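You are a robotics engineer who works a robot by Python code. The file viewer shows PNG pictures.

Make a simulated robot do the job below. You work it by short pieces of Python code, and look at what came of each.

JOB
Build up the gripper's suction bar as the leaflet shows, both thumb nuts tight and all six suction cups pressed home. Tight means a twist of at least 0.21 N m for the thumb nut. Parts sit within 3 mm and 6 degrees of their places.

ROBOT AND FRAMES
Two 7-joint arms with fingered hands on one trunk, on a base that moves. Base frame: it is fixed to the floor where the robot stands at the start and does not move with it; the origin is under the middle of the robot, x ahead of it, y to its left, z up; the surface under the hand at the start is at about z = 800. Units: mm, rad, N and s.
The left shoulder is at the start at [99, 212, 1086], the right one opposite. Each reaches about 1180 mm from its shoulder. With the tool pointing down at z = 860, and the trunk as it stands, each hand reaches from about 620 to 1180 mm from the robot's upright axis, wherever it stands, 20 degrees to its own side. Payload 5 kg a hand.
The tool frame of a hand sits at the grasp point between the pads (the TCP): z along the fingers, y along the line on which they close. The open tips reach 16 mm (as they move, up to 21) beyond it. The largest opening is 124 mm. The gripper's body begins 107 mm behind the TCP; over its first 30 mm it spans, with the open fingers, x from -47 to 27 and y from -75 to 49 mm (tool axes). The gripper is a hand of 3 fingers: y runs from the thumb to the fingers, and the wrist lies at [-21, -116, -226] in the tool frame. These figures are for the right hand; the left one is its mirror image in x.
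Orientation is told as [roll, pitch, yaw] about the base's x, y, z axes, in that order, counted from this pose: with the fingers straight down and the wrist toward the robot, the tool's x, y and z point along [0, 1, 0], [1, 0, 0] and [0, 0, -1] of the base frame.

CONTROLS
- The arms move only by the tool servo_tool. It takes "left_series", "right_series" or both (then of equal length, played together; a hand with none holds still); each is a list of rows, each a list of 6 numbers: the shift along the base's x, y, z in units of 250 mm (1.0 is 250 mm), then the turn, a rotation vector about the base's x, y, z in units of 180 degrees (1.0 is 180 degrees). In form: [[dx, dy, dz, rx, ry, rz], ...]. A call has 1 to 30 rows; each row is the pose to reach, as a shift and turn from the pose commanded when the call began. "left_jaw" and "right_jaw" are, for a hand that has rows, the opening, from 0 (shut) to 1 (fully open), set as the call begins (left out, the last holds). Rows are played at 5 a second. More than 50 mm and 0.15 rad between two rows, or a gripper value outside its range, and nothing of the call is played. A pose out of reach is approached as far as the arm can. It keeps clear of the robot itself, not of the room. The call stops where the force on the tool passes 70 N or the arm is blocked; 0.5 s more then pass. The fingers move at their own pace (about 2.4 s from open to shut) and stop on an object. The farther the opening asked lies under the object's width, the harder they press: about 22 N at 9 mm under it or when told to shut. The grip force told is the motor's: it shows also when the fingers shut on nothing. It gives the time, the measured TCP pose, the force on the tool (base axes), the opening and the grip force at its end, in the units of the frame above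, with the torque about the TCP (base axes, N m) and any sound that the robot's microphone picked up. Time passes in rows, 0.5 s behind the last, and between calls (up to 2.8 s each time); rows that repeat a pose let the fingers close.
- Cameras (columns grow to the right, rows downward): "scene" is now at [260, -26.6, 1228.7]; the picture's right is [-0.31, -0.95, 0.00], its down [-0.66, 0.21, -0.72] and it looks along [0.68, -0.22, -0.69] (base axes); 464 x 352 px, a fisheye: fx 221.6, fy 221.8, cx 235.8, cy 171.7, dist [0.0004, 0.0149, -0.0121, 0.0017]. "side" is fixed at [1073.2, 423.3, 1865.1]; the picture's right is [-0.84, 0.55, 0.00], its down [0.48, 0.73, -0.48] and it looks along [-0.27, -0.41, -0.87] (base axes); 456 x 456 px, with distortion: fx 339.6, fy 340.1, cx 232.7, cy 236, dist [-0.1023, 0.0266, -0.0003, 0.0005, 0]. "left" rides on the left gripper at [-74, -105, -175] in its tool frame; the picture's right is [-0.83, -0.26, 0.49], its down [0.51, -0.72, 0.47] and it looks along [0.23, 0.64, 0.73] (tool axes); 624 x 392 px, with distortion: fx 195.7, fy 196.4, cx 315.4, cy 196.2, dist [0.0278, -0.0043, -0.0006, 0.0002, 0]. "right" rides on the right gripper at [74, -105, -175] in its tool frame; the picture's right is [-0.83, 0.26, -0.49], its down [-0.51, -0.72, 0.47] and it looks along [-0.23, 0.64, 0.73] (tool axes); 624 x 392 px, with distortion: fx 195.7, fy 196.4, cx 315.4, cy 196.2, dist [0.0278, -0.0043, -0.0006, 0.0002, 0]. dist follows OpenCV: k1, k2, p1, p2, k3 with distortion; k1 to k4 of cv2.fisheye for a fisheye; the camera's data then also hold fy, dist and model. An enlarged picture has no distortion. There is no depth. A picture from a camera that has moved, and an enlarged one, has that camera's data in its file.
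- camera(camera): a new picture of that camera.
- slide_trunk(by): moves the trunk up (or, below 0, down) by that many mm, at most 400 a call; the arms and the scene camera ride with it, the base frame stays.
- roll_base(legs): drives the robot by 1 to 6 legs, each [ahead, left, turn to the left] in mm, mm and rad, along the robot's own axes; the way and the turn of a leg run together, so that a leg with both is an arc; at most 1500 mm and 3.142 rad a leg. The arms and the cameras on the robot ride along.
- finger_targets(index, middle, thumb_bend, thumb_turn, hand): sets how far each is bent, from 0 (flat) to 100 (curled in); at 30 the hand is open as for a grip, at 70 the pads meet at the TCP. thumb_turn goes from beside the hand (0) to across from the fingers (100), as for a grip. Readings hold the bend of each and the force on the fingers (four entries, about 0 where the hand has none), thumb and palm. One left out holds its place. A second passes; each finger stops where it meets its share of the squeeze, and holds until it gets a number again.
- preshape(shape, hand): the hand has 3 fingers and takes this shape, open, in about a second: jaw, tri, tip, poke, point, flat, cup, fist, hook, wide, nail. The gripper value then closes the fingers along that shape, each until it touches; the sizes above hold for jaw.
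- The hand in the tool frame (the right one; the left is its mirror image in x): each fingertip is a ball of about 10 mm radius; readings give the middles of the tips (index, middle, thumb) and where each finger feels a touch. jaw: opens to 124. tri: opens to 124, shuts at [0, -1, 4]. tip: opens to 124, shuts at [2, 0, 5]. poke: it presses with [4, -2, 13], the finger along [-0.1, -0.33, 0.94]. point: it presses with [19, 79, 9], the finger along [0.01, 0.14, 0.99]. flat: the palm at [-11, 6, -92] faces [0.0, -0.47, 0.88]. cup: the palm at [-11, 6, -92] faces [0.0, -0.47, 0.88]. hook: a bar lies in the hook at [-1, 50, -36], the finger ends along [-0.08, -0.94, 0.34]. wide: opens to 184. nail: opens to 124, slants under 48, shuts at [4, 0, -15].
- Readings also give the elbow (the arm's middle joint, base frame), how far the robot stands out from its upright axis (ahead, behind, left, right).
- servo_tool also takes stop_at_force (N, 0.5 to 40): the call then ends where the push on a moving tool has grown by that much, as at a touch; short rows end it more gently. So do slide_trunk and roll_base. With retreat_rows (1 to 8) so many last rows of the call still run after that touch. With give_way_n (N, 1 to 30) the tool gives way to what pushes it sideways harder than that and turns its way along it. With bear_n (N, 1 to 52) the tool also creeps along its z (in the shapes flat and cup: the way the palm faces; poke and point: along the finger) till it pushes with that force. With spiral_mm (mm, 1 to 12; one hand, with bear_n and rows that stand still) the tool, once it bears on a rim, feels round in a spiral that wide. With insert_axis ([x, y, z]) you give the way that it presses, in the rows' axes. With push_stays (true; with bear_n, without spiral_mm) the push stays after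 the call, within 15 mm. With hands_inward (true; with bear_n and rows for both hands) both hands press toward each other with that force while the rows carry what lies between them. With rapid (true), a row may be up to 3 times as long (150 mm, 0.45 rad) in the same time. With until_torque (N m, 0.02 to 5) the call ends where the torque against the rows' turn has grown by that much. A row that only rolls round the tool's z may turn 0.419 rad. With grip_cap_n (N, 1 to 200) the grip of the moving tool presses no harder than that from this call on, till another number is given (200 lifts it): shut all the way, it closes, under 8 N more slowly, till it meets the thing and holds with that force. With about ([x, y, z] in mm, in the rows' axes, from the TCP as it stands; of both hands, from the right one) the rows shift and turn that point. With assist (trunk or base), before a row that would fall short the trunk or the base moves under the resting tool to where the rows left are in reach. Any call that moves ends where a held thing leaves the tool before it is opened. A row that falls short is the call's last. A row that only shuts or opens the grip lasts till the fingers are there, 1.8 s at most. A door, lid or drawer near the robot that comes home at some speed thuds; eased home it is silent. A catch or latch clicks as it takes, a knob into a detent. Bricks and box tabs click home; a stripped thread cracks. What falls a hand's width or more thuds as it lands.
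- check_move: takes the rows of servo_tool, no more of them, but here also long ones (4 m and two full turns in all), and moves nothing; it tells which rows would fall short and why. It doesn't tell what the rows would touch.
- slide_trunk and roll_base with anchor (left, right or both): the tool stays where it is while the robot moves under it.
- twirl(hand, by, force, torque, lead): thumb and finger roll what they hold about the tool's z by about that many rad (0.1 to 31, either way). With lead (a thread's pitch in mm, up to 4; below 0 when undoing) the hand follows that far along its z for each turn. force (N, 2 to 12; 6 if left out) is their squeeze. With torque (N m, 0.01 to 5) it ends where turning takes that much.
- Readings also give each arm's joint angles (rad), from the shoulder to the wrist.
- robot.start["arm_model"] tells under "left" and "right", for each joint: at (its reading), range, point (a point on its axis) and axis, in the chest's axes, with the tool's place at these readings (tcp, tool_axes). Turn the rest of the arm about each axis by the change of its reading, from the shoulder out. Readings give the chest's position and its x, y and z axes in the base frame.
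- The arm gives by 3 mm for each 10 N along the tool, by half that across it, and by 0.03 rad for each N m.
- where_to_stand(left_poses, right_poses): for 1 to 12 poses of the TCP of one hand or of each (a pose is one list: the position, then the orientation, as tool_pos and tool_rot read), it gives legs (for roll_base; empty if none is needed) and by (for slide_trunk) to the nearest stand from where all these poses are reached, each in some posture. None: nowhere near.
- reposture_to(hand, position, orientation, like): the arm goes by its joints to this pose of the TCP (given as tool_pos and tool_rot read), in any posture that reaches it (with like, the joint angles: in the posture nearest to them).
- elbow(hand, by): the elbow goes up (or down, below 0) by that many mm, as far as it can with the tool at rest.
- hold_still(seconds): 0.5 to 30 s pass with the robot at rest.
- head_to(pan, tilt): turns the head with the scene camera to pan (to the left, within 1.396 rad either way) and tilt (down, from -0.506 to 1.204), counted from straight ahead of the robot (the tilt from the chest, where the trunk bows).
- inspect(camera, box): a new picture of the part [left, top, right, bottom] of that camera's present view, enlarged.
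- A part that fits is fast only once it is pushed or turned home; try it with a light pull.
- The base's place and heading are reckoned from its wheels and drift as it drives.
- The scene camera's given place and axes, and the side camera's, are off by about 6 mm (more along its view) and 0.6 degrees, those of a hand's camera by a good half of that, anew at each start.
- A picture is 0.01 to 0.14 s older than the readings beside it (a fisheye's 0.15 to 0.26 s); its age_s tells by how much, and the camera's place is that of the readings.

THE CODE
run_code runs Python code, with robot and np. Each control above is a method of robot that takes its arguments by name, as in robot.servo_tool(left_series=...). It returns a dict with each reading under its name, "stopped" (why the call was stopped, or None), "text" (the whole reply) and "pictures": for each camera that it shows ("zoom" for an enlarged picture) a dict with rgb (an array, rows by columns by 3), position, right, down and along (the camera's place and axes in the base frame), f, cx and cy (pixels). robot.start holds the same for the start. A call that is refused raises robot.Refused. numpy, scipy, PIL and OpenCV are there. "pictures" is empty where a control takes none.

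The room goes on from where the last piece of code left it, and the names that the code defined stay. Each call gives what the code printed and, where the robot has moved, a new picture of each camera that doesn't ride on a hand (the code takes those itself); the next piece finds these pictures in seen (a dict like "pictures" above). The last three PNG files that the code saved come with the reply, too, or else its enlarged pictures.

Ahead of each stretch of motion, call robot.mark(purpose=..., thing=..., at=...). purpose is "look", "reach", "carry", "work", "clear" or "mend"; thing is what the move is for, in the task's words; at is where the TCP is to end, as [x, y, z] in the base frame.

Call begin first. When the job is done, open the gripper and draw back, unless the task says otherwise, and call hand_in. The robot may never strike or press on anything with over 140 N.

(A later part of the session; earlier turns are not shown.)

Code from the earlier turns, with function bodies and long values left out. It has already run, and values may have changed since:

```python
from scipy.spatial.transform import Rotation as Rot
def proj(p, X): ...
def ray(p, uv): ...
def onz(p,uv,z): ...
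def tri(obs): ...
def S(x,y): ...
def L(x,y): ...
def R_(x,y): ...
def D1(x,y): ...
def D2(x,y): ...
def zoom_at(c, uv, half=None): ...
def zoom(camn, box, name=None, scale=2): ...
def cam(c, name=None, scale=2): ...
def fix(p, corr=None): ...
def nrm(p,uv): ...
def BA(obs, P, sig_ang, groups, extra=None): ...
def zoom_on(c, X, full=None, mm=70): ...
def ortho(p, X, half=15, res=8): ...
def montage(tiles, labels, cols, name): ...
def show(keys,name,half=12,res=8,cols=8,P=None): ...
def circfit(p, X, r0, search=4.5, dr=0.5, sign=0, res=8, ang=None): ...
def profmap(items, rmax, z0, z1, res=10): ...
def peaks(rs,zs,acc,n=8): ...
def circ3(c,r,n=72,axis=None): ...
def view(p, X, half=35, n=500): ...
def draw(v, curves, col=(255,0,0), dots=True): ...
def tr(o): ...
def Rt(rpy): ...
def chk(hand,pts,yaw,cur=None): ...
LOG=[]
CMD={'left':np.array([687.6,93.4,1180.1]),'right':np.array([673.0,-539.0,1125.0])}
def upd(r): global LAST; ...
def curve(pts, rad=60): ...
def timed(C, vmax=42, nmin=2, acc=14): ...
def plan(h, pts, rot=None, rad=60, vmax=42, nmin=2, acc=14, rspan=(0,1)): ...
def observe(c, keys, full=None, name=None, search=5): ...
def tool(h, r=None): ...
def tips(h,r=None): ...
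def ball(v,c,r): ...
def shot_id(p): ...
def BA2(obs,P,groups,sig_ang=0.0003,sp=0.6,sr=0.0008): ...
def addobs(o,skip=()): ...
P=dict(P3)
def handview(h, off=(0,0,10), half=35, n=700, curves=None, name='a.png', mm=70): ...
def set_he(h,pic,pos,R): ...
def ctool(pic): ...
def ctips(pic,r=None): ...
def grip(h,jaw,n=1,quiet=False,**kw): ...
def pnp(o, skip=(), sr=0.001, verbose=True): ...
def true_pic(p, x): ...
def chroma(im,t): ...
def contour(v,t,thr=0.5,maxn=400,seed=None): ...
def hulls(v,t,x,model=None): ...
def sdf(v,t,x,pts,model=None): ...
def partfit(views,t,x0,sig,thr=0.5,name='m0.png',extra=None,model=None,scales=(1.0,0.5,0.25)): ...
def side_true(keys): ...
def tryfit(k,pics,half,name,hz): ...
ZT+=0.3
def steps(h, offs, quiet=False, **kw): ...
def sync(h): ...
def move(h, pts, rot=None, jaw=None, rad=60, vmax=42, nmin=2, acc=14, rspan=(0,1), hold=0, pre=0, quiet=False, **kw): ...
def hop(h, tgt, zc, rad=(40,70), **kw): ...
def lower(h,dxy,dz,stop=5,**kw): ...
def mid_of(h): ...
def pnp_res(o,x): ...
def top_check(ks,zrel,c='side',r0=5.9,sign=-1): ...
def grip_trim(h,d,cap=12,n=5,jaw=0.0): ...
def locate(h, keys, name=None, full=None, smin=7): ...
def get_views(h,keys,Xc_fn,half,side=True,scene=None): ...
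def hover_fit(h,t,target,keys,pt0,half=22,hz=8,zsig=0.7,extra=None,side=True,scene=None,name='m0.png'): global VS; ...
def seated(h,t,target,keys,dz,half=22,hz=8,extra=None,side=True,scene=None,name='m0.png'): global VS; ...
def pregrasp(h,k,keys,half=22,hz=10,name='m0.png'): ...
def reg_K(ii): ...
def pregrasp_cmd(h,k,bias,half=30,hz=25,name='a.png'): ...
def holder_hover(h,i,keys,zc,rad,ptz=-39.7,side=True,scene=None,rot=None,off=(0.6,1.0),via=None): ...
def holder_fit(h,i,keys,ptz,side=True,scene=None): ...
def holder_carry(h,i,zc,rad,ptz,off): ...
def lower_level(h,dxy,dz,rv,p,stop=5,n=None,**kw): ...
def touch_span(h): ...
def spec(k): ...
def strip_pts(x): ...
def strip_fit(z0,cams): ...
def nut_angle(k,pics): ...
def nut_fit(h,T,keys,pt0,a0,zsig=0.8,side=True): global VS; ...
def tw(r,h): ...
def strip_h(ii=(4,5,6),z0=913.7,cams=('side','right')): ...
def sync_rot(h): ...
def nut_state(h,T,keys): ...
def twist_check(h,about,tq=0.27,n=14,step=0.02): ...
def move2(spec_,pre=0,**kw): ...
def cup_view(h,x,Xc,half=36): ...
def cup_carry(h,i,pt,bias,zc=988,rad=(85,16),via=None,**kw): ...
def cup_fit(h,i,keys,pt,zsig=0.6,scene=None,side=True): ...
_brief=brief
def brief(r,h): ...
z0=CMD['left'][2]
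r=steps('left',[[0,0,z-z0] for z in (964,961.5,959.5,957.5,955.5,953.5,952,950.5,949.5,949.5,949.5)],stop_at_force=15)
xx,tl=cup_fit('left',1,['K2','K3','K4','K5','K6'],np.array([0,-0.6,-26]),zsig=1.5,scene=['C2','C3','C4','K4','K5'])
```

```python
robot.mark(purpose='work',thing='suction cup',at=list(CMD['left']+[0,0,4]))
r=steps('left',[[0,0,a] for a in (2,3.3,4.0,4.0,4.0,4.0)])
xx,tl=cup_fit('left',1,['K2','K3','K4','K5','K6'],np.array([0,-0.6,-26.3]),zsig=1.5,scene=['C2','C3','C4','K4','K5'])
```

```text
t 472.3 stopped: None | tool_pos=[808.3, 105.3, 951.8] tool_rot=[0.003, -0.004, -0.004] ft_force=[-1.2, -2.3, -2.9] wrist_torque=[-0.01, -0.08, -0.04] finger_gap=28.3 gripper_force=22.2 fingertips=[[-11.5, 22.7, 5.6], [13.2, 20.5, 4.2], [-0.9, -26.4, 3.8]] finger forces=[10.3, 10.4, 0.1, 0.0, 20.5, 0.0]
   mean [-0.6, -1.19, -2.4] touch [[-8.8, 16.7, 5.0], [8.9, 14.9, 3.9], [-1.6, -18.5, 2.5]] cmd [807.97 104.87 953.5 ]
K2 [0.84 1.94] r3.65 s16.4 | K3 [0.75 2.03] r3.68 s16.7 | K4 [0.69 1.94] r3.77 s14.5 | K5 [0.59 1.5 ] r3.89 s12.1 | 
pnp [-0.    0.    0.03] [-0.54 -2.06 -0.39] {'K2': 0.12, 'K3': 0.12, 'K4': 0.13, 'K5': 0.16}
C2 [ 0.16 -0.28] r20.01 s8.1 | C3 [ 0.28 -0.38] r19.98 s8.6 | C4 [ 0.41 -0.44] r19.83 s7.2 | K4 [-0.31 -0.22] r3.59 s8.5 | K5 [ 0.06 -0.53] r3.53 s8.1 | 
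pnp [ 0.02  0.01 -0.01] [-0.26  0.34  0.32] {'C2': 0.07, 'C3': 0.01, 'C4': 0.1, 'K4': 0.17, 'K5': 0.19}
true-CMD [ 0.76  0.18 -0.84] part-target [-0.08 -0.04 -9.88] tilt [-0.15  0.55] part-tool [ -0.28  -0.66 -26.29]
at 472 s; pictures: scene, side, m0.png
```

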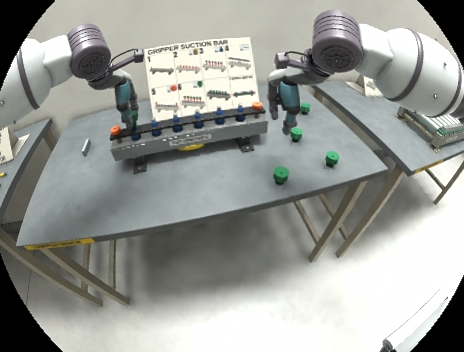

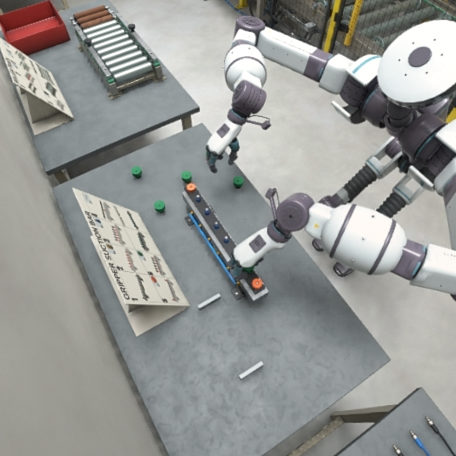

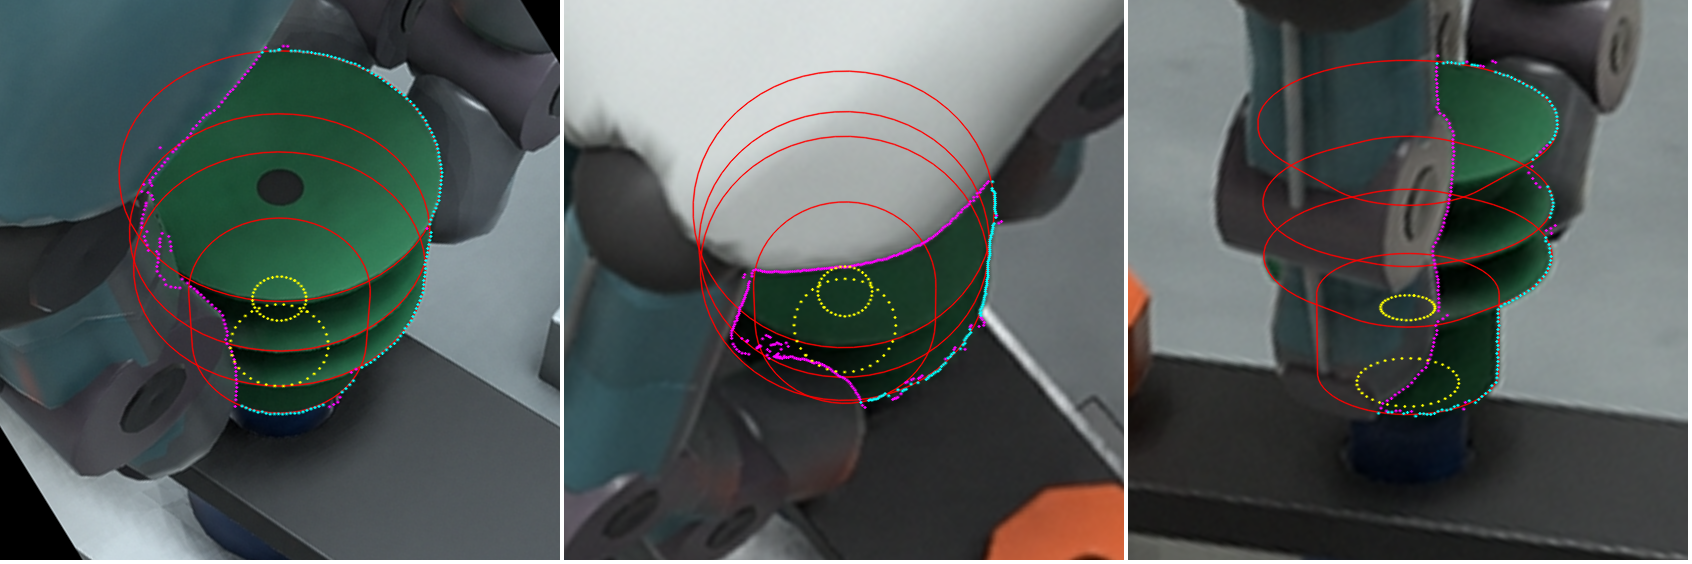

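```python
park=np.array([720.,320.,1040.])
robot.mark(purpose='clear',thing='suction cup',at=list(park))
c0=CMD['left'].copy()
r=move('left',[[c0[0],c0[1],1025],park],rad=40,jaw=0.47,pre=1,acc=10)
tgt=np.r_[P['C2'][:2]+[-0.3,0.2],ZT+27.8]
robot.mark(purpose='reach',thing='suction cup',at=list(tgt))
r=upd(robot.preshape(shape='tri',hand='right'))
r=move('right',[[tgt[0],tgt[1],915],tgt],rad=45,jaw=0.45,acc=7)
pt=pregrasp_cmd('right','C2',np.array([0.7,-0.3,-1.1]),half=36,hz=22)
def cups_check(ii,name='b.png'):
    fs=cam('scene'); _,xs=locate('scene',SK,full=fs,smin=6); fd=cam('side'); T=[]
    for i in ii:
        K=P['K%d'%i]; X0=K+[0,0,-9.9]; Xc=X0+[0,0,14]
        vs=[view(zoom_on('side',Xc,fd,mm=90),Xc,36,400),view(true_pic(zoom_on('scene',Xc,fs,mm=90),xs),Xc,36,400)]
        x,t=partfit(vs,'C',np.r_[X0,0,0],[1,1,3,.05,.05],thr=0.3,name=None); T+=t; print('cup',i,x[:3]-K,np.degrees(x[3:]))
    montage(T,['']*len(T),min(len(T),4),name)
SK=['C3','C4','K3','K4','K5']
cups_check([1])
```

```text
rows 13 dt 4.3 t 476.6 stopped: None | tool_pos=[720.4, 319.0, 1040.5] tool_rot=[0.003, -0.002, -0.002] ft_force=[1.7, -0.2, 0.1] wrist_torque=[-0.01, 0.02, 0.01] finger_gap=57.9 gripper_force=0.0 fingertips=[[-11.7, 39.2, 5.5], [13.7, 39.4, 4.9], [-0.5, -40.3, 3.5]] finger forces=[0.1, 0.0, 0.0, 0.0, 0.0, 0.1]
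rows 10 dt 2.6 t 480.1 stopped: None | tool_pos=[601.2, -253.7, 826.3] tool_rot=[0.002, 0.004, -0.013] ft_force=[-0.6, -0.2, -0.2] wrist_torque=[0.0, -0.02, 0.03] finger_gap=56.4 gripper_force=0.0 fingertips=[[12.5, 38.2, 5.1], [-12.5, 37.6, 4.6], [0.3, -39.1, 3.2]] finger forces=[0.1, 0.1, 0.1, 0.0, 0.0, 0.0]
part-map [0.01 0.16 0.01] part-tool [ -0.39   0.26 -26.69]
C3 [0.44 0.  ] r19.86 s8.3 | C4 [4.25 2.72] r20.07 s3.4 | K3 [-0.31  0.22] r3.62 s8.7 | K4 [-0.81  0.09] r3.59 s7.8 | K5 [-0.25 -0.06] r3.53 s8.2 | 
pnp [ 0.03 -0.01 -0.03] [-0.29  0.14  0.32] {'C3': 0.1, 'K3': 0.22, 'K4': 0.21, 'K5': 0.2}
cup 1 [ 0.17  0.08 -9.85] [ 0.02 -0.2 ]
at 480 s; pictures: scene, side, a.png, b.png
```

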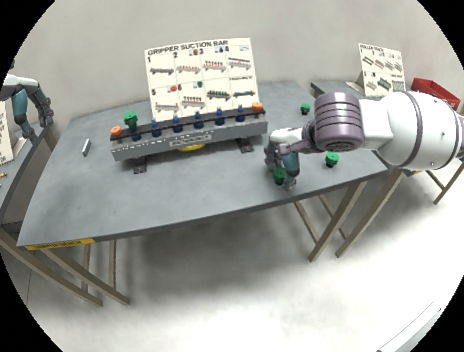

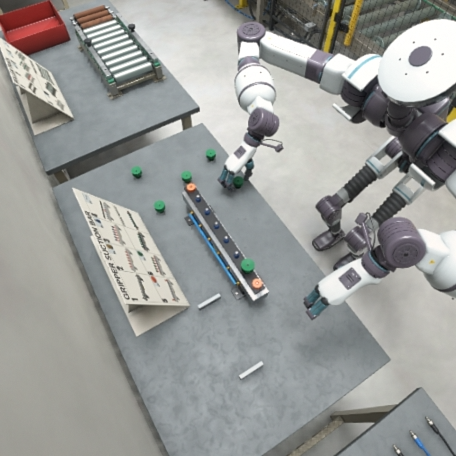

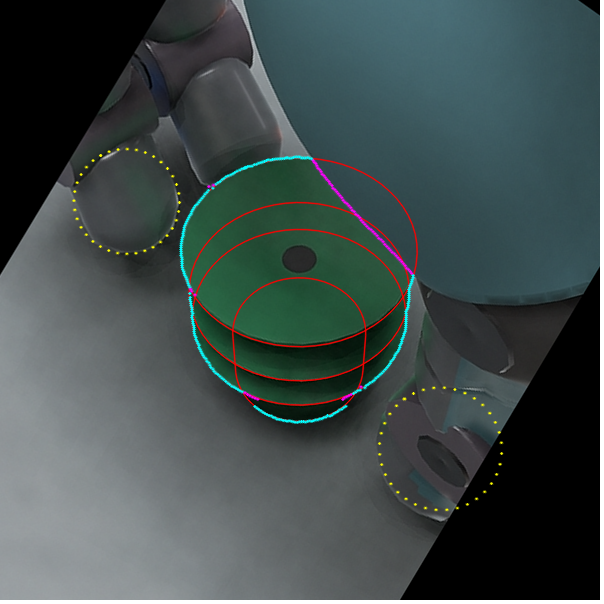

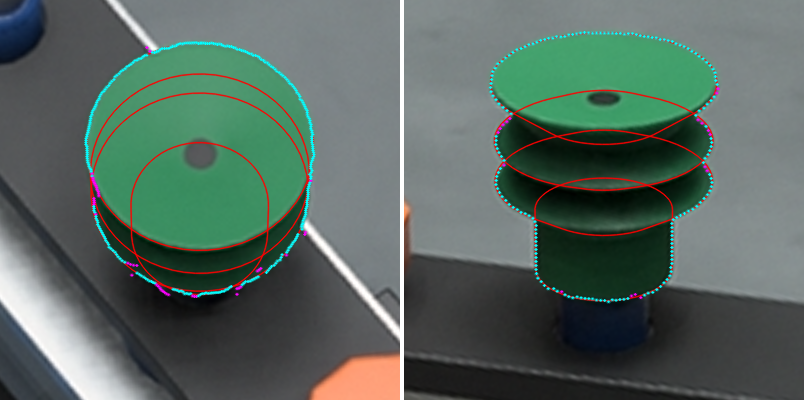

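```python
_spec2=spec
def spec(k):
    if k[0]=='D': return 20.0,0
    return _spec2(k)
HC=P['C1'][2]-ZT
def reg_D(i):
    P['D%d'%i]=P['K%d'%i]+[0,0,HC-9.87]
    z=zoom_on('side',P['D%d'%i],cam('side'),mm=56); f=circfit(z,P['D%d'%i],20.0,search=2)
    print('D',i,(f['X']-P['D%d'%i])[:2],round(f['s'],1))
reg_D(1)
print(robot.check_move(right_series=[list((np.array(p)-CMD['right'])/250)+[0,0,0] for p in ([601,-254,990],[806,43,990],[806,43,948])])['text'].split('\n')[0])
r=grip('right',0.0,grip_cap_n=22,n=2); print(r['right_touch'])
assert r['right_gripper_force']>10 and 24<r['right_finger_gap']<36
pt=np.array([-0.5,0.5,-26.7])
r=cup_carry('right',2,pt,np.array([0.6,0.9,-0.8]))
xx,tl=cup_fit('right',2,['D1','K4','K5','K6','T1','T2'],pt)
```

```text
D 1 [0.03 0.12] 9.3
every row is in reach
t 481.8 stopped: None | tool_pos=[601.1, -253.7, 826.4] tool_rot=[0.002, 0.004, -0.013] ft_force=[-0.2, -0.2, 0.0] wrist_torque=[0.02, -0.01, -0.01] finger_gap=30.5 gripper_force=12.8 fingertips=[[11.4, 22.4, 4.1], [-11.7, 23.1, 5.6], [0.1, -27.7, 2.5]] finger forces=[4.4, 3.3, 0.0, 0.1, 8.1, 0.0]
[[7.7, 17.1, 4.9], [-8.2, 17.2, 4.1], [0.2, -18.8, 3.2]]
rows 18 dt 3.8 t 485.6 stopped: None | tool_pos=[806.2, 41.6, 968.7] tool_rot=[0.002, 0.004, -0.011] ft_force=[0.4, 0.5, 0.3] wrist_torque=[-0.01, -0.02, -0.01] finger_gap=28.4 gripper_force=21.6 fingertips=[[12.0, 21.9, 5.0], [-12.6, 22.1, 4.9], [0.1, -27.7, 2.5]] finger forces=[11.3, 10.2, 0.0, 0.1, 21.7, 0.0]
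D1 [ 1.97 -2.06] r19.98 s14.4 | K4 [ 2.   -2.81] r4.13 s12.1 | K5 [ 2.09 -3.41] r4.16 s12.1 | K6 [ 2.   -3.44] r4.16 s12.2 | T1 [ 1.94 -1.81] r3.00 s21.3 | T2 [ 1.66 -2.84] r3.00 s14.5 | 
pnp [-0.02  0.01  0.02] [-1.54  1.99 -0.65] {'D1': 0.04, 'T1': 0.02, 'T2': 0.01}
true-CMD [ 0.58  1.38 -0.91] part-target [ 0.25 -0.13  5.86] tilt [-0.32  0.54] part-tool [ -0.22  -0.11 -25.73]
at 486 s; pictures: scene, side, m0.png
```

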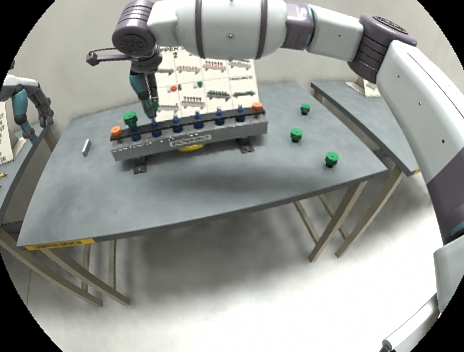

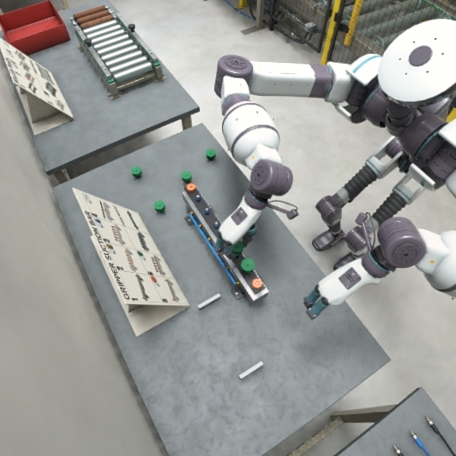

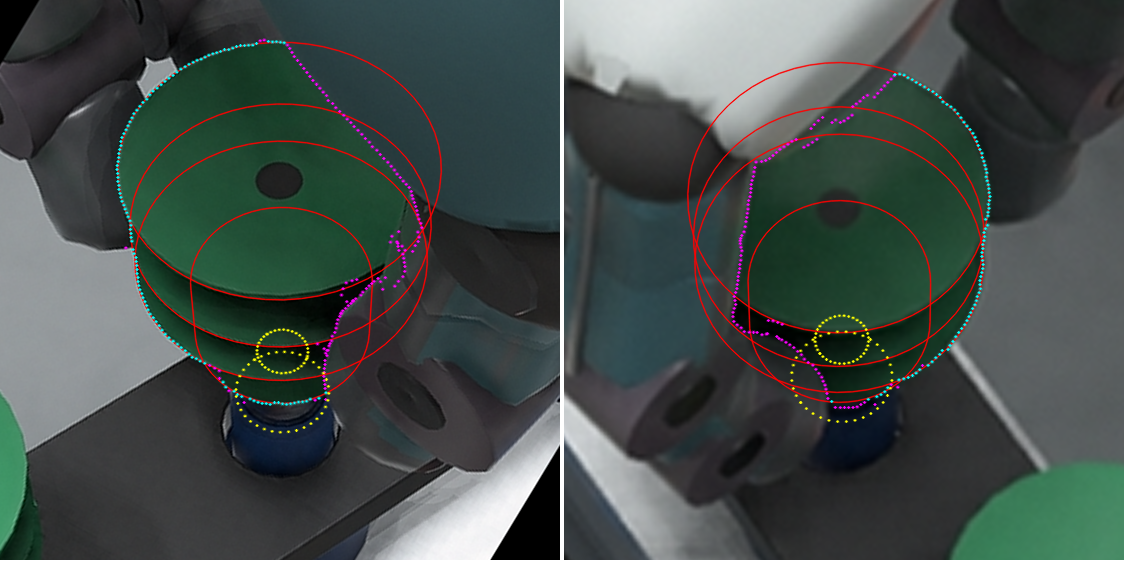

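```python
def cup_press(h,i,xx,tl,keys,scene=None):
    K=P['K%d'%i]; ax=Rot.from_rotvec([xx[3],xx[4],0]).apply([0,0,1]); d=np.r_[K[:2]-xx[:2]-ax[:2]*3,0]; gap=xx[2]-K[2]
    D=gap+9.9; bias=(tl-CMD[h])[2]
    zs=[gap*0.3,gap*0.7,gap+0.3,gap+2.5,gap+5,gap+7.3,D-0.7,D+1,D+2.4,D+3.3,D+3.3,D+3.3]
    robot.mark(purpose='work',thing='suction cup',at=list(CMD[h]+d-[0,0,D]))
    r=steps(h,[d*min(1,(j+1)/1.5)+[0,0,-a] for j,a in enumerate(zs)],stop_at_force=16)
    if r['stopped']: sync(h); return None
    x2,t2=cup_fit(h,i,keys,xx[:3]-tl,zsig=1.5,scene=scene)
    if r.get('heard')!='snap' or x2[2]-K[2]>-9.0: print('NOT HOME'); return None
    up=(t2-CMD[h])[2]-bias+1.1; print('pull by',up)
    r=steps(h,[[0,0,up*w] for w in (0.5,0.83,1,1,1,1)])
    x3,t3=cup_fit(h,i,keys,x2[:3]-t2,zsig=1.5,scene=scene)
    return r[h+'_mean force'][2],x3[2]-K[2]
print(cup_press('right',2,xx,tl,['D1','T1','T2','K4']))
```

```text
t 488.2 stopped: None | tool_pos=[805.2, 43.4, 952.1] tool_rot=[0.004, 0.002, -0.013] ft_force=[-3.2, 0.9, 5.7] wrist_torque=[0.02, -0.01, -0.01] finger_gap=27.8 gripper_force=21.6 fingertips=[[12.0, 21.9, 5.0], [-12.6, 22.1, 4.9], [0.1, -27.7, 2.5]] finger forces=[10.9, 10.1, 0.1, 0.0, 22.9, 0.0]
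   HEARD snap
   mean [-1.57, 0.53, 4.67] touch [[9.0, 16.3, 5.2], [-9.2, 15.7, 4.1], [0.3, -20.0, 3.2]] cmd [805.56  41.32 949.68]
D1 [ 1.44 -1.75] r19.80 s14.9 | T1 [ 1.59 -1.88] r2.97 s19.3 | T2 [1.47 0.5 ] r2.94 s15.0 | K4 [ 1.69 -0.91] r4.13 s12.2 | 
pnp [-0.04  0.01  0.  ] [-1.98  1.91  0.9 ] {'D1': 0.06, 'T1': 0.04, 'T2': 0.02}
true-CMD [0.77 1.35 1.86] part-target [ -0.07   0.3  -10.14] tilt [0.55 0.15] part-tool [ -0.46   0.23 -25.44]
pull by 3.877165748702487
t 489.5 stopped: None | tool_pos=[805.4, 43.3, 952.4] tool_rot=[0.004, 0.004, -0.011] ft_force=[-2.9, 0.1, -2.1] wrist_torque=[0.03, -0.01, 0.01] finger_gap=27.8 gripper_force=21.8 fingertips=[[12.0, 21.9, 5.0], [-12.6, 22.1, 4.9], [0.1, -27.7, 2.5]] finger forces=[10.7, 9.3, 0.1, 0.1, 22.0, 0.0]
   mean [-2.17, 0.75, -1.41] touch [[8.8, 15.8, 4.3], [-8.9, 15.6, 4.0], [0.0, -20.2, 3.1]] cmd [805.56  41.32 953.56]
D1 [ 0.62 -1.78] r19.98 s13.9 | T1 [ 0.66 -1.56] r3.00 s20.5 | T2 [ 0.47 -1.69] r3.00 s14.6 | K4 [ 0.75 -2.31] r4.10 s12.3 | 
pnp [-0.06  0.01 -0.02] [-0.31  1.96 -0.53] {'D1': 0.06, 'T1': 0.03, 'T2': 0.13, 'K4': 0.2}
true-CMD [ 0.94  1.34 -1.71] part-target [ -0.11   0.27 -10.13] tilt [0.5  0.28] part-tool [ -0.67   0.21 -25.74]
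(-1.41, np.float64(-10.134925167093797))
at 490 s; pictures: scene, side, m0.png
```

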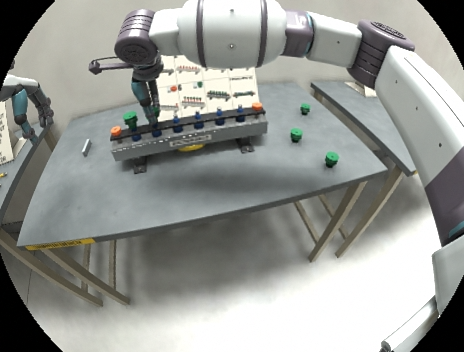

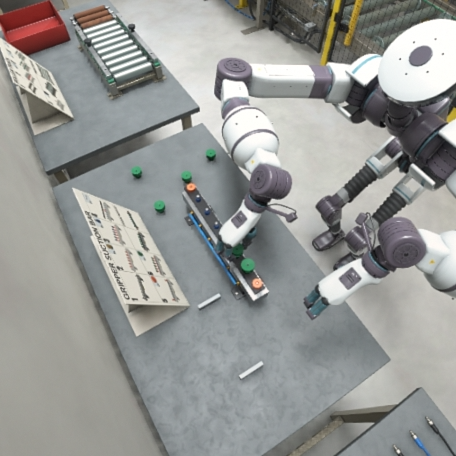

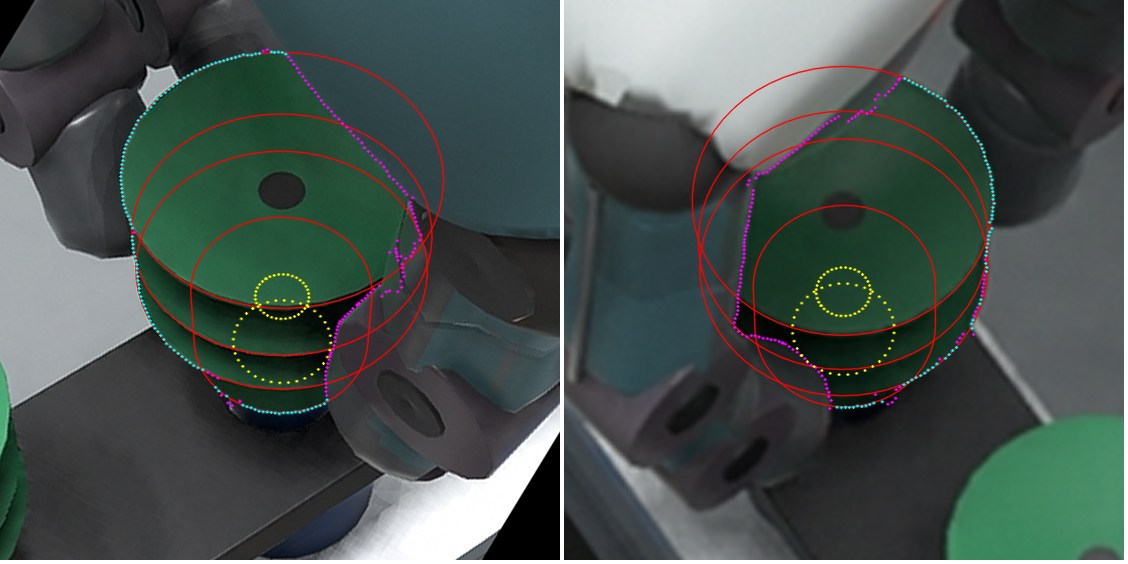

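```python
def cup_reach(k,off=(-0.2,0.2),via=None,rad=(32,70)):
    tgt=np.r_[P[k][:2]+off,ZT+27.8]
    robot.mark(purpose='reach',thing='suction cup',at=list(tgt))
    c0=CMD['right'].copy()
    if via is None: r=move('right',[[c0[0],c0[1],1012],[tgt[0],tgt[1],935],tgt],rad=list(rad),jaw=0.46,pre=1,acc=10)
    else: r=move('right',[[c0[0],c0[1],1012]]+via+[[tgt[0],tgt[1],935],tgt],rad=list(rad),jaw=0.46,pre=1,acc=10)
    return pregrasp_cmd('right',k,np.array([1.0,-0.3,-1.1]),half=36,hz=22)
def path_clear(X, low, half, obst):
    # smallest height of the lowest point over each obstacle it passes within reach of
    out={}
    Xi=np.concatenate([np.linspace(a,b,8) for a,b in zip(X[:-1],X[1:])])
    for k,(c,rr,top) in obst.items():
        m=(np.abs(Xi[:,0]-c[0])<half[0]+rr)&(np.abs(Xi[:,1]-c[1])<half[1]+rr)
        if m.any(): out[k]=round(float((Xi[m,2]-low-top).min()),1)
    return out
OB={'K%d'%i:(P['K%d'%i],8,937) for i in range(3,7)}; OB['T2']=(P['T2'],15,931); OB['C4']=(P['C4'],20,837)
c0=CMD['right'].copy(); tgt=np.r_[P['C3'][:2],ZT+27.8]
_,X,_=plan('right',[[c0[0],c0[1],1012],[tgt[0],tgt[1],935],tgt],rad=[32,70],acc=10); print(np.round(X[:8]),path_clear(X,18,(55,25),OB))
pt=cup_reach('C3')
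reg_D(2)
```

```text
[[ 806.   41.  959.]
 [ 806.   41.  975.]
 [ 804.   37.  999.]
 [ 792.    7. 1006.]
 [ 777.  -30. 1000.]
 [ 762.  -68.  994.]
 [ 747. -105.  988.]
 [ 732. -143.  982.]] {'K3': 41.9, 'K4': 32.4, 'K5': 29.8}
rows 21 dt 5.8 t 495.3 stopped: None | tool_pos=[617.5, -434.8, 826.5] tool_rot=[0.003, 0.001, -0.009] ft_force=[0.5, -0.6, -0.5] wrist_torque=[-0.02, 0.03, -0.02] finger_gap=55.5 gripper_force=0.1 fingertips=[[11.3, 38.4, 4.9], [-12.1, 37.0, 4.0], [0.2, -39.8, 2.5]] finger forces=[0.0, 0.1, 0.0, 0.0, 0.0, 0.0]
part-map [-1.    0.63  0.01] part-tool [ -1.8    0.73 -26.69]
D 2 [0.09 0.  ] 9.3
at 495 s; pictures: scene, side, a.png
```

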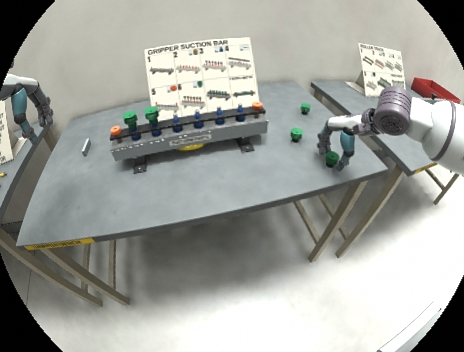

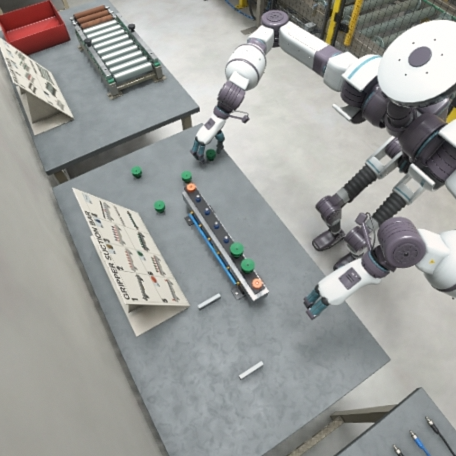

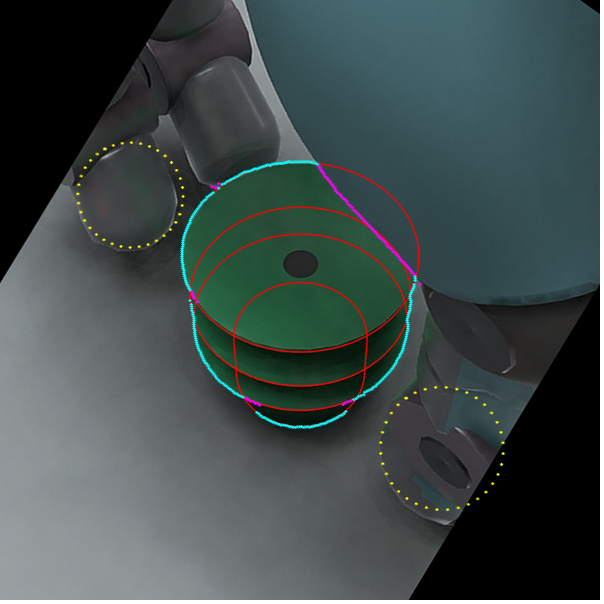

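```python
r=grip_trim('right',[-1.1,0.5],cap=22,n=7)
assert r['right_gripper_force']>10 and 24<r['right_finger_gap']<36
pt=np.array([-0.3,0.0,-26.0])
r=cup_carry('right',3,pt,np.array([0.7,1.1,-0.8]))
xx,tl=cup_fit('right',3,['D1','D2','K5','K6','T1','T2'],pt)
```

```text
t 497.2 stopped: None | tool_pos=[615.2, -432.9, 825.9] tool_rot=[0.004, 0.001, -0.009] ft_force=[-0.3, -0.5, 0.1] wrist_torque=[0.03, 0.01, -0.01] finger_gap=27.3 gripper_force=15.3 fingertips=[[12.6, 21.3, 4.4], [-12.8, 21.2, 5.4], [-0.8, -27.6, 3.2]] finger forces=[8.2, 6.3, 0.0, 0.0, 15.7, 0.1]
   mean [-0.02, 0.18, 0.28] touch [[10.3, 15.2, 5.6], [-9.8, 15.4, 4.3], [-0.9, -20.0, 3.7]] cmd [ 614.51 -433.44  826.76]
rows 21 dt 4.6 t 501.8 stopped: None | tool_pos=[805.9, -19.7, 968.3] tool_rot=[0.004, 0.001, -0.009] ft_force=[0.3, 0.5, -1.0] wrist_torque=[0.02, -0.02, -0.03] finger_gap=26.6 gripper_force=15.0 fingertips=[[12.6, 21.3, 4.4], [-12.1, 22.1, 5.1], [-0.7, -28.2, 2.9]] finger forces=[8.0, 6.1, 0.0, 0.0, 13.9, 0.0]
D1 [ 1.69 -1.75] r20.01 s14.2 | D2 [ 1.62 -2.03] r19.98 s14.5 | K5 [ 1.69 -2.34] r4.16 s12.8 | K6 [ 1.66 -2.09] r4.16 s12.6 | T1 [ 1.75 -1.41] r3.00 s19.0 | T2 [ 1.34 -1.09] r3.09 s16.0 | 
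pnp [-0.13  0.02 -0.01] [-1.41  2.28 -0.29] {'D1': 0.01, 'D2': 0.15, 'T1': 0.11, 'T2': 0.07}
true-CMD [ 2.38  1.36 -0.46] part-target [0.74 0.54 5.34] tilt [0.15 0.46] part-tool [ -1.24   0.27 -26.  ]
at 502 s; pictures: scene, side, m0.png
```

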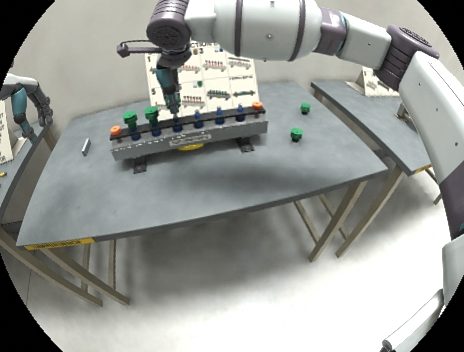

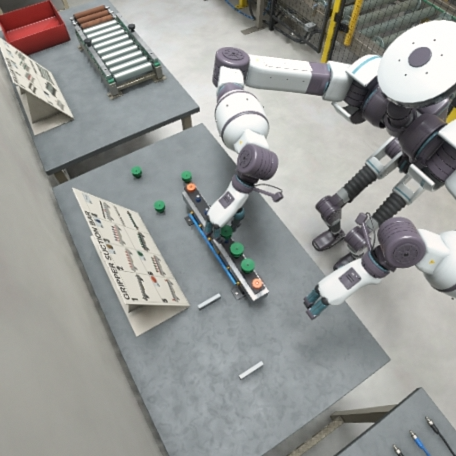

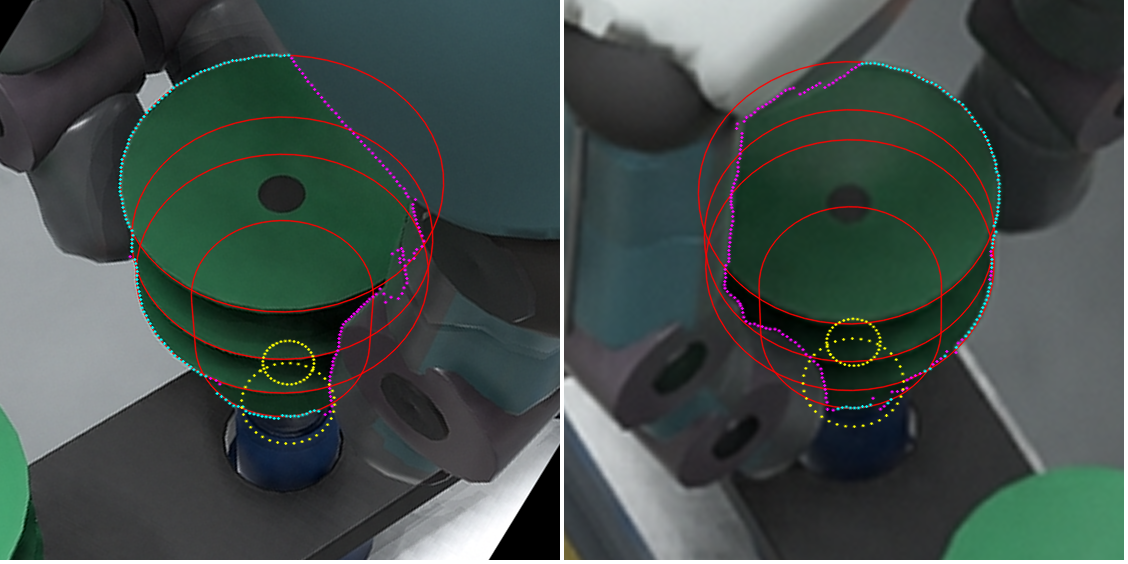

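```python
res=cup_press('right',3,xx,tl,['D1','D2','T1','T2']); print(res)
```

```text
t 504.3 stopped: None | tool_pos=[804.0, -21.3, 952.7] tool_rot=[0.005, -0.003, -0.01] ft_force=[4.1, 3.0, 6.2] wrist_torque=[0.04, -0.07, 0.0] finger_gap=26.8 gripper_force=21.8 fingertips=[[11.6, 22.2, 5.1], [-12.1, 22.1, 5.1], [0.0, -27.7, 3.1]] finger forces=[14.5, 11.2, 0.0, 0.1, 20.3, 0.1]
   HEARD snap
   mean [3.46, 1.82, 5.27] touch [[10.5, 16.7, 5.2], [-9.8, 15.3, 4.3], [-0.5, -18.9, 3.9]] cmd [803.05 -21.86 949.49]
D1 [ 2.69 -1.97] r19.95 s14.5 | D2 [ 2.69 -2.09] r19.95 s14.2 | T1 [ 2.72 -1.78] r2.97 s17.8 | T2 [ 2.56 -1.38] r3.06 s15.1 | 
pnp [-0.07  0.02 -0.02] [-2.56  2.25 -0.06] {'D1': 0.01, 'D2': 0.09, 'T1': 0.06, 'T2': 0.04}
true-CMD [1.78 1.35 2.  ] part-target [ -0.21   0.35 -10.06] tilt [0.54 0.3 ] part-tool [ -0.83   0.63 -25.32]
pull by 3.5635183351412025
t 505.6 stopped: None | tool_pos=[804.1, -21.4, 952.9] tool_rot=[0.003, -0.001, -0.01] ft_force=[1.8, 1.9, -0.2] wrist_torque=[-0.01, -0.09, 0.04] finger_gap=26.8 gripper_force=22.2 fingertips=[[11.6, 22.2, 5.1], [-12.1, 22.1, 5.1], [0.0, -27.7, 3.1]] finger forces=[14.2, 10.3, 0.1, 0.1, 20.4, 0.0]
   mean [2.05, 2.35, 0.46] touch [[10.5, 16.4, 5.2], [-9.3, 15.0, 4.7], [-0.3, -19.4, 2.6]] cmd [803.05 -21.86 953.06]
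D1 [ 0.75 -2.22] r19.95 s13.8 | D2 [ 0.75 -2.38] r19.98 s14.6 | T1 [ 0.81 -2.09] r2.97 s18.1 | T2 [ 0.62 -2.72] r3.09 s15.2 | 
pnp [-0.01  0.01  0.01] [-0.51  2.32 -0.32] {'D1': 0.03, 'D2': 0.03, 'T1': 0.04, 'T2': 0.01}
true-CMD [ 1.92  1.33 -1.39] part-target [-0.32  0.41 -9.98] tilt [0.57 0.59] part-tool [ -1.08   0.71 -25.41]
(0.46, np.float64(-9.977575577059497))
at 506 s; pictures: scene, side, m0.png
```

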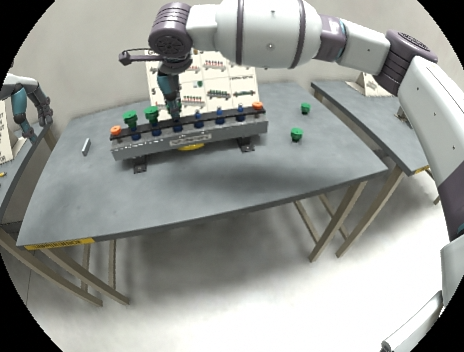

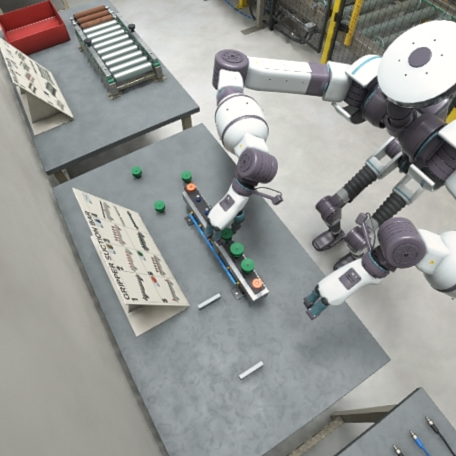

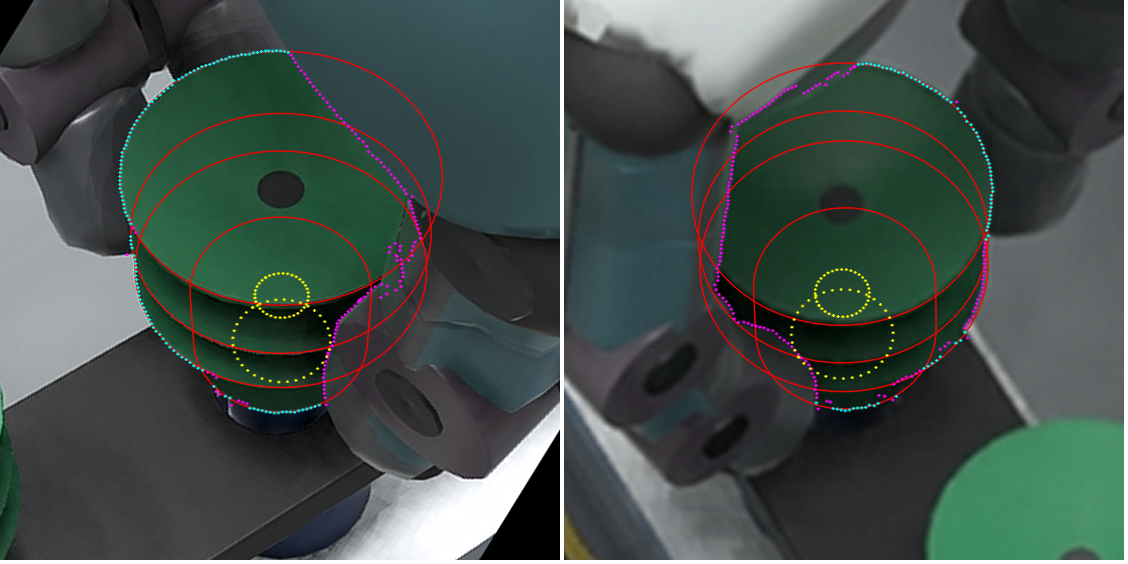

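```python
r=steps('right',[[0.3,0.3,0.8],[0.4,0.4,1.3],[0.4,0.4,1.3],[0.4,0.4,1.3],[0.4,0.4,1.3]])
xx,tl=cup_fit('right',3,['D1','D2','T1','T2'],np.array([-1,.7,-25.6]),zsig=1.5)
```

```text
t 506.7 stopped: None | tool_pos=[804.3, -21.4, 953.2] tool_rot=[0.003, 0.0, -0.008] ft_force=[1.2, 2.0, -3.6] wrist_torque=[0.03, -0.1, -0.02] finger_gap=26.8 gripper_force=21.9 fingertips=[[13.3, 21.4, 5.1], [-12.1, 22.1, 5.1], [0.0, -27.7, 3.1]] finger forces=[12.8, 8.4, 0.1, 0.0, 19.4, 0.0]
   mean [0.73, 2.81, -3.49] touch [[9.4, 15.6, 4.8], [-9.8, 14.2, 5.2], [0.4, -20.1, 3.1]] cmd [803.45 -21.46 954.36]
D1 [ 0.69 -2.19] r19.95 s13.6 | D2 [ 0.72 -2.34] r19.98 s14.9 | T1 [ 0.75 -2.09] r2.97 s19.1 | T2 [ 0.5  -2.62] r3.12 s15.2 | 
pnp [-0.01  0.01  0.02] [-0.48  2.28 -0.3 ] {'D1': 0.03, 'D2': 0.04, 'T1': 0.03, 'T2': 0.01}
true-CMD [ 1.75  0.87 -2.42] part-target [-0.3   0.43 -9.94] tilt [0.62 0.57] part-tool [ -1.29   0.79 -25.65]
at 507 s; pictures: scene, side, m0.png
```

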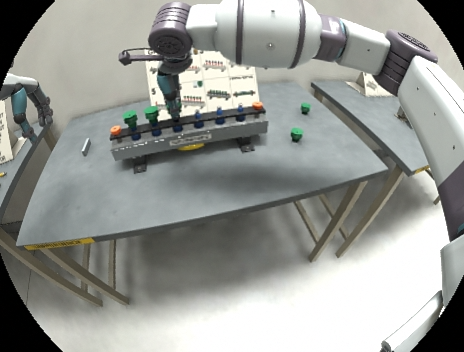

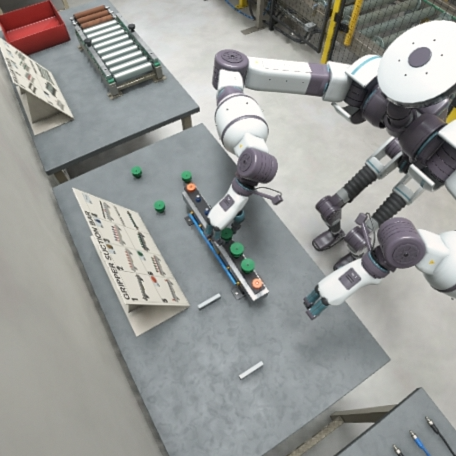

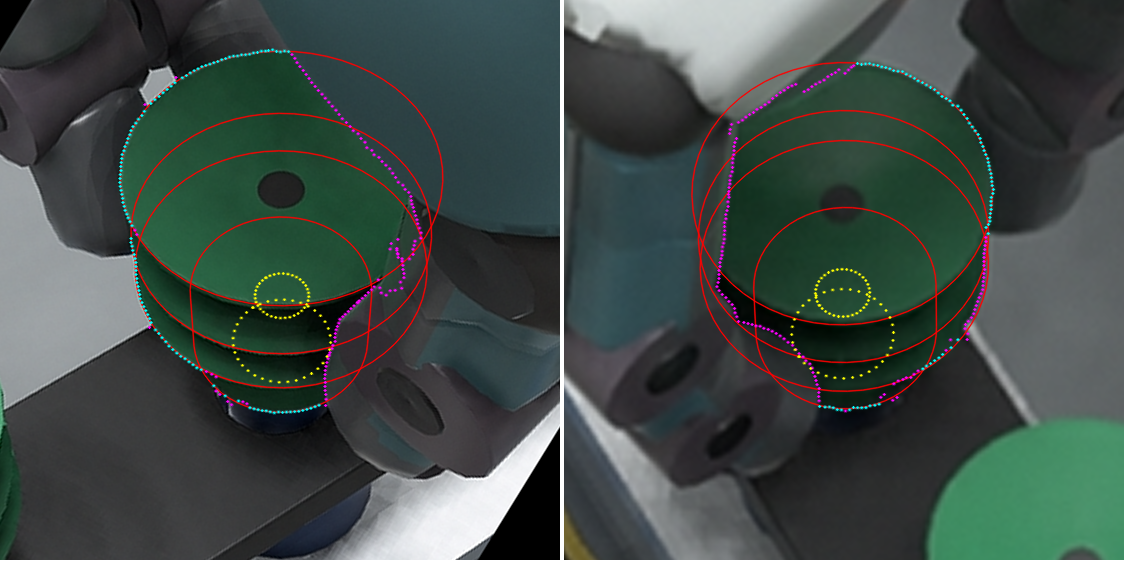

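```python
def cup_reach(k,off=(-0.7,0.4),zv=960,via=[],rad=(32,70)):
    tgt=np.r_[P[k][:2]+off,ZT+27.8]
    robot.mark(purpose='reach',thing='suction cup',at=list(tgt))
    c0=CMD['right'].copy(); pts=[[c0[0],c0[1],1012]]+via+[[tgt[0],tgt[1],zv],tgt]
    _,X,_=plan('right',pts,rad=list(rad),acc=10); cl=path_clear(X,18,(55,25),OB); print(cl); assert min(cl.values(),default=99)>12
    r=move('right',pts,rad=list(rad),jaw=0.46,pre=1,acc=10)
    return pregrasp_cmd('right',k,np.array([1.0,-0.3,-1.1]),half=36,hz=22)
OB={'K%d'%i:(P['K%d'%i],8,937) for i in range(4,7)}; OB['T2']=(P['T2'],22,931)
pt=cup_reach('C4')
reg_D(3)
```

```text
{'K4': 44.4, 'K5': 35.4, 'K6': 26.4, 'T2': 22.4}
rows 18 dt 6.2 t 512.9 stopped: None | tool_pos=[756.7, -385.1, 826.0] tool_rot=[0.003, 0.0, -0.01] ft_force=[-0.2, 0.7, 0.1] wrist_torque=[-0.01, -0.04, -0.01] finger_gap=55.9 gripper_force=0.1 fingertips=[[12.6, 37.8, 4.8], [-12.0, 37.3, 5.3], [-0.1, -40.0, 4.3]] finger forces=[0.0, 0.0, 0.1, 0.0, 0.0, 0.1]
part-map [-1.01 -0.45  0.  ] part-tool [ -1.31  -0.55 -26.7 ]
D 3 [ 0.   -0.09] 9.3
at 513 s; pictures: scene, side, a.png
```

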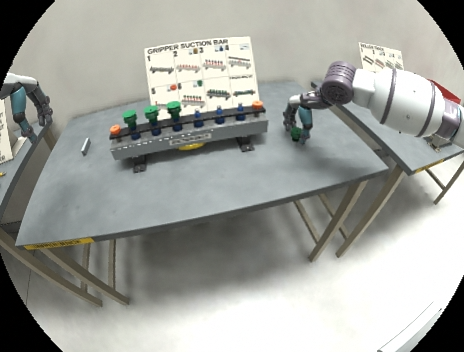

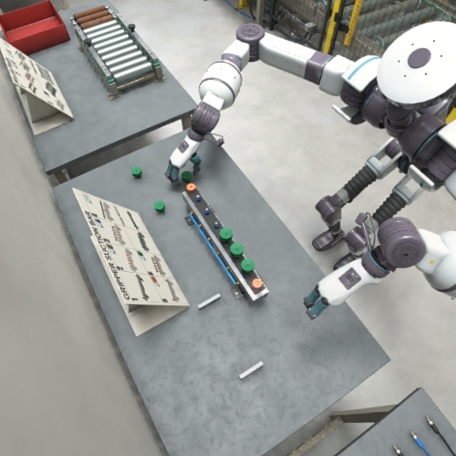

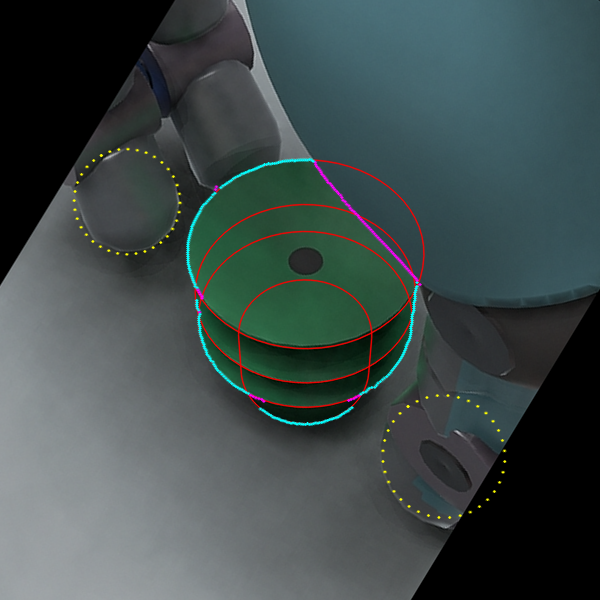

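```python
def cup_carry(h,i,pt,bias,zc=988,rad=(85,16),via=None,**kw):
    K=P['K%d'%i]; tgt=np.r_[K[:2]-pt[:2]-bias[:2],K[2]+5-pt[2]-bias[2]]
    robot.mark(purpose='carry',thing='suction cup',at=list(tgt-[0,0,17]))
    c0=CMD[h].copy(); pts=[[c0[0],c0[1],zc]] if via is None else list(via); pts=pts+[[tgt[0],tgt[1],zc],tgt]
    _,X,_=plan(h,pts,rad=list(rad),acc=9,vmax=40); cl=path_clear(X,27,(45,24),{k:v for k,v in OB.items() if k!='K%d'%i}); print(cl); assert min(cl.values(),default=99)>10
    return move(h,pts,rad=list(rad),acc=9,vmax=40,hold=2,**kw)
def cup_press(h,i,xx,tl,keys,scene=None):
    K=P['K%d'%i]; ax=Rot.from_rotvec([xx[3],xx[4],0]).apply([0,0,1]); d=np.r_[K[:2]-xx[:2]-ax[:2]*3+[0,0.15],0]; gap=xx[2]-K[2]
    D=gap+9.9
    zs=[gap*0.3,gap*0.7,gap+0.3,gap+2.5,gap+5,gap+7.3,D-0.7,D+1,D+2.4,D+3.3,D+3.3,D+3.3]
    robot.mark(purpose='work',thing='suction cup',at=list(CMD[h]+d-[0,0,D]))
    r=steps(h,[d*min(1,(j+1)/1.5)+[0,0,-a] for j,a in enumerate(zs)],stop_at_force=16)
    if r['stopped']: sync(h); return None
    x2,t2=cup_fit(h,i,keys,xx[:3]-tl,zsig=1.5,scene=scene)
    if r.get('heard')!='snap' or x2[2]-K[2]>-9.0: print('NOT HOME'); return None
    up=min(4.7,(r[h+'_mean force'][2]+2.0)/1.58); print('pull by',up)
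    r=steps(h,[[0,0,up*w] for w in (0.5,0.83,1,1,1,1)])
    x3,t3=cup_fit(h,i,keys,x2[:3]-t2,zsig=1.5,scene=scene)
    return r[h+'_mean force'][2],x3[2]-K[2]
r=grip_trim('right',[-0.7,-0.5],cap=22,n=7)
assert r['right_gripper_force']>10 and 24<r['right_finger_gap']<36
pt=np.array([-0.7,0.2,-26.0])
r=cup_carry('right',4,pt,np.array([1.1,1.0,-0.8]))
xx,tl=cup_fit('right',4,['D1','D2','D3','K6','T1','T2'],pt)
```

```text
t 515.2 stopped: None | tool_pos=[754.1, -386.6, 826.2] tool_rot=[0.003, 0.0, -0.01] ft_force=[-0.3, 0.3, 0.4] wrist_torque=[0.0, -0.01, 0.02] finger_gap=27.7 gripper_force=15.5 fingertips=[[12.6, 20.9, 4.7], [-13.1, 21.6, 5.2], [-0.3, -27.7, 4.4]] finger forces=[8.3, 5.5, 0.0, 0.1, 14.7, 0.0]
   mean [0.08, 0.0, 0.05] touch [[9.2, 15.2, 4.7], [-9.2, 15.8, 3.4], [0.7, -20.1, 3.0]] cmd [ 754.17 -386.82  826.76]
{'K5': 24.0, 'K6': 24.0, 'T2': 29.3}
rows 18 dt 3.7 t 518.9 stopped: None | tool_pos=[801.4, -82.5, 967.6] tool_rot=[0.001, 0.0, -0.01] ft_force=[-0.4, 0.0, -0.9] wrist_torque=[0.0, 0.01, 0.01] finger_gap=26.3 gripper_force=22.1 fingertips=[[14.0, 20.7, 5.3], [-12.6, 22.3, 4.8], [-1.2, -26.7, 2.5]] finger forces=[13.7, 9.4, 0.0, 0.1, 22.4, 0.0]
D1 [ 1.03 -1.25] r19.98 s14.6 | D2 [ 1.06 -1.41] r19.95 s14.7 | D3 [ 1.06 -1.28] r19.95 s14.5 | K6 [ 1.44 -1.47] r4.16 s12.9 | T1 [ 1.   -1.03] r2.97 s16.9 | T2 [ 1.25 -0.97] r2.97 s17.9 | 
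pnp [-0.05  0.01 -0.06] [-1.05  1.58  0.01] {'D1': 0.02, 'D2': 0.12, 'D3': 0.03, 'T1': 0.1, 'T2': 0.04}
true-CMD [ 0.51  0.58 -0.9 ] part-target [-1.05 -1.58  4.84] tilt [-1.64  0.55] part-tool [ -1.17  -0.96 -26.06]
at 519 s; pictures: scene, side, m0.png
```

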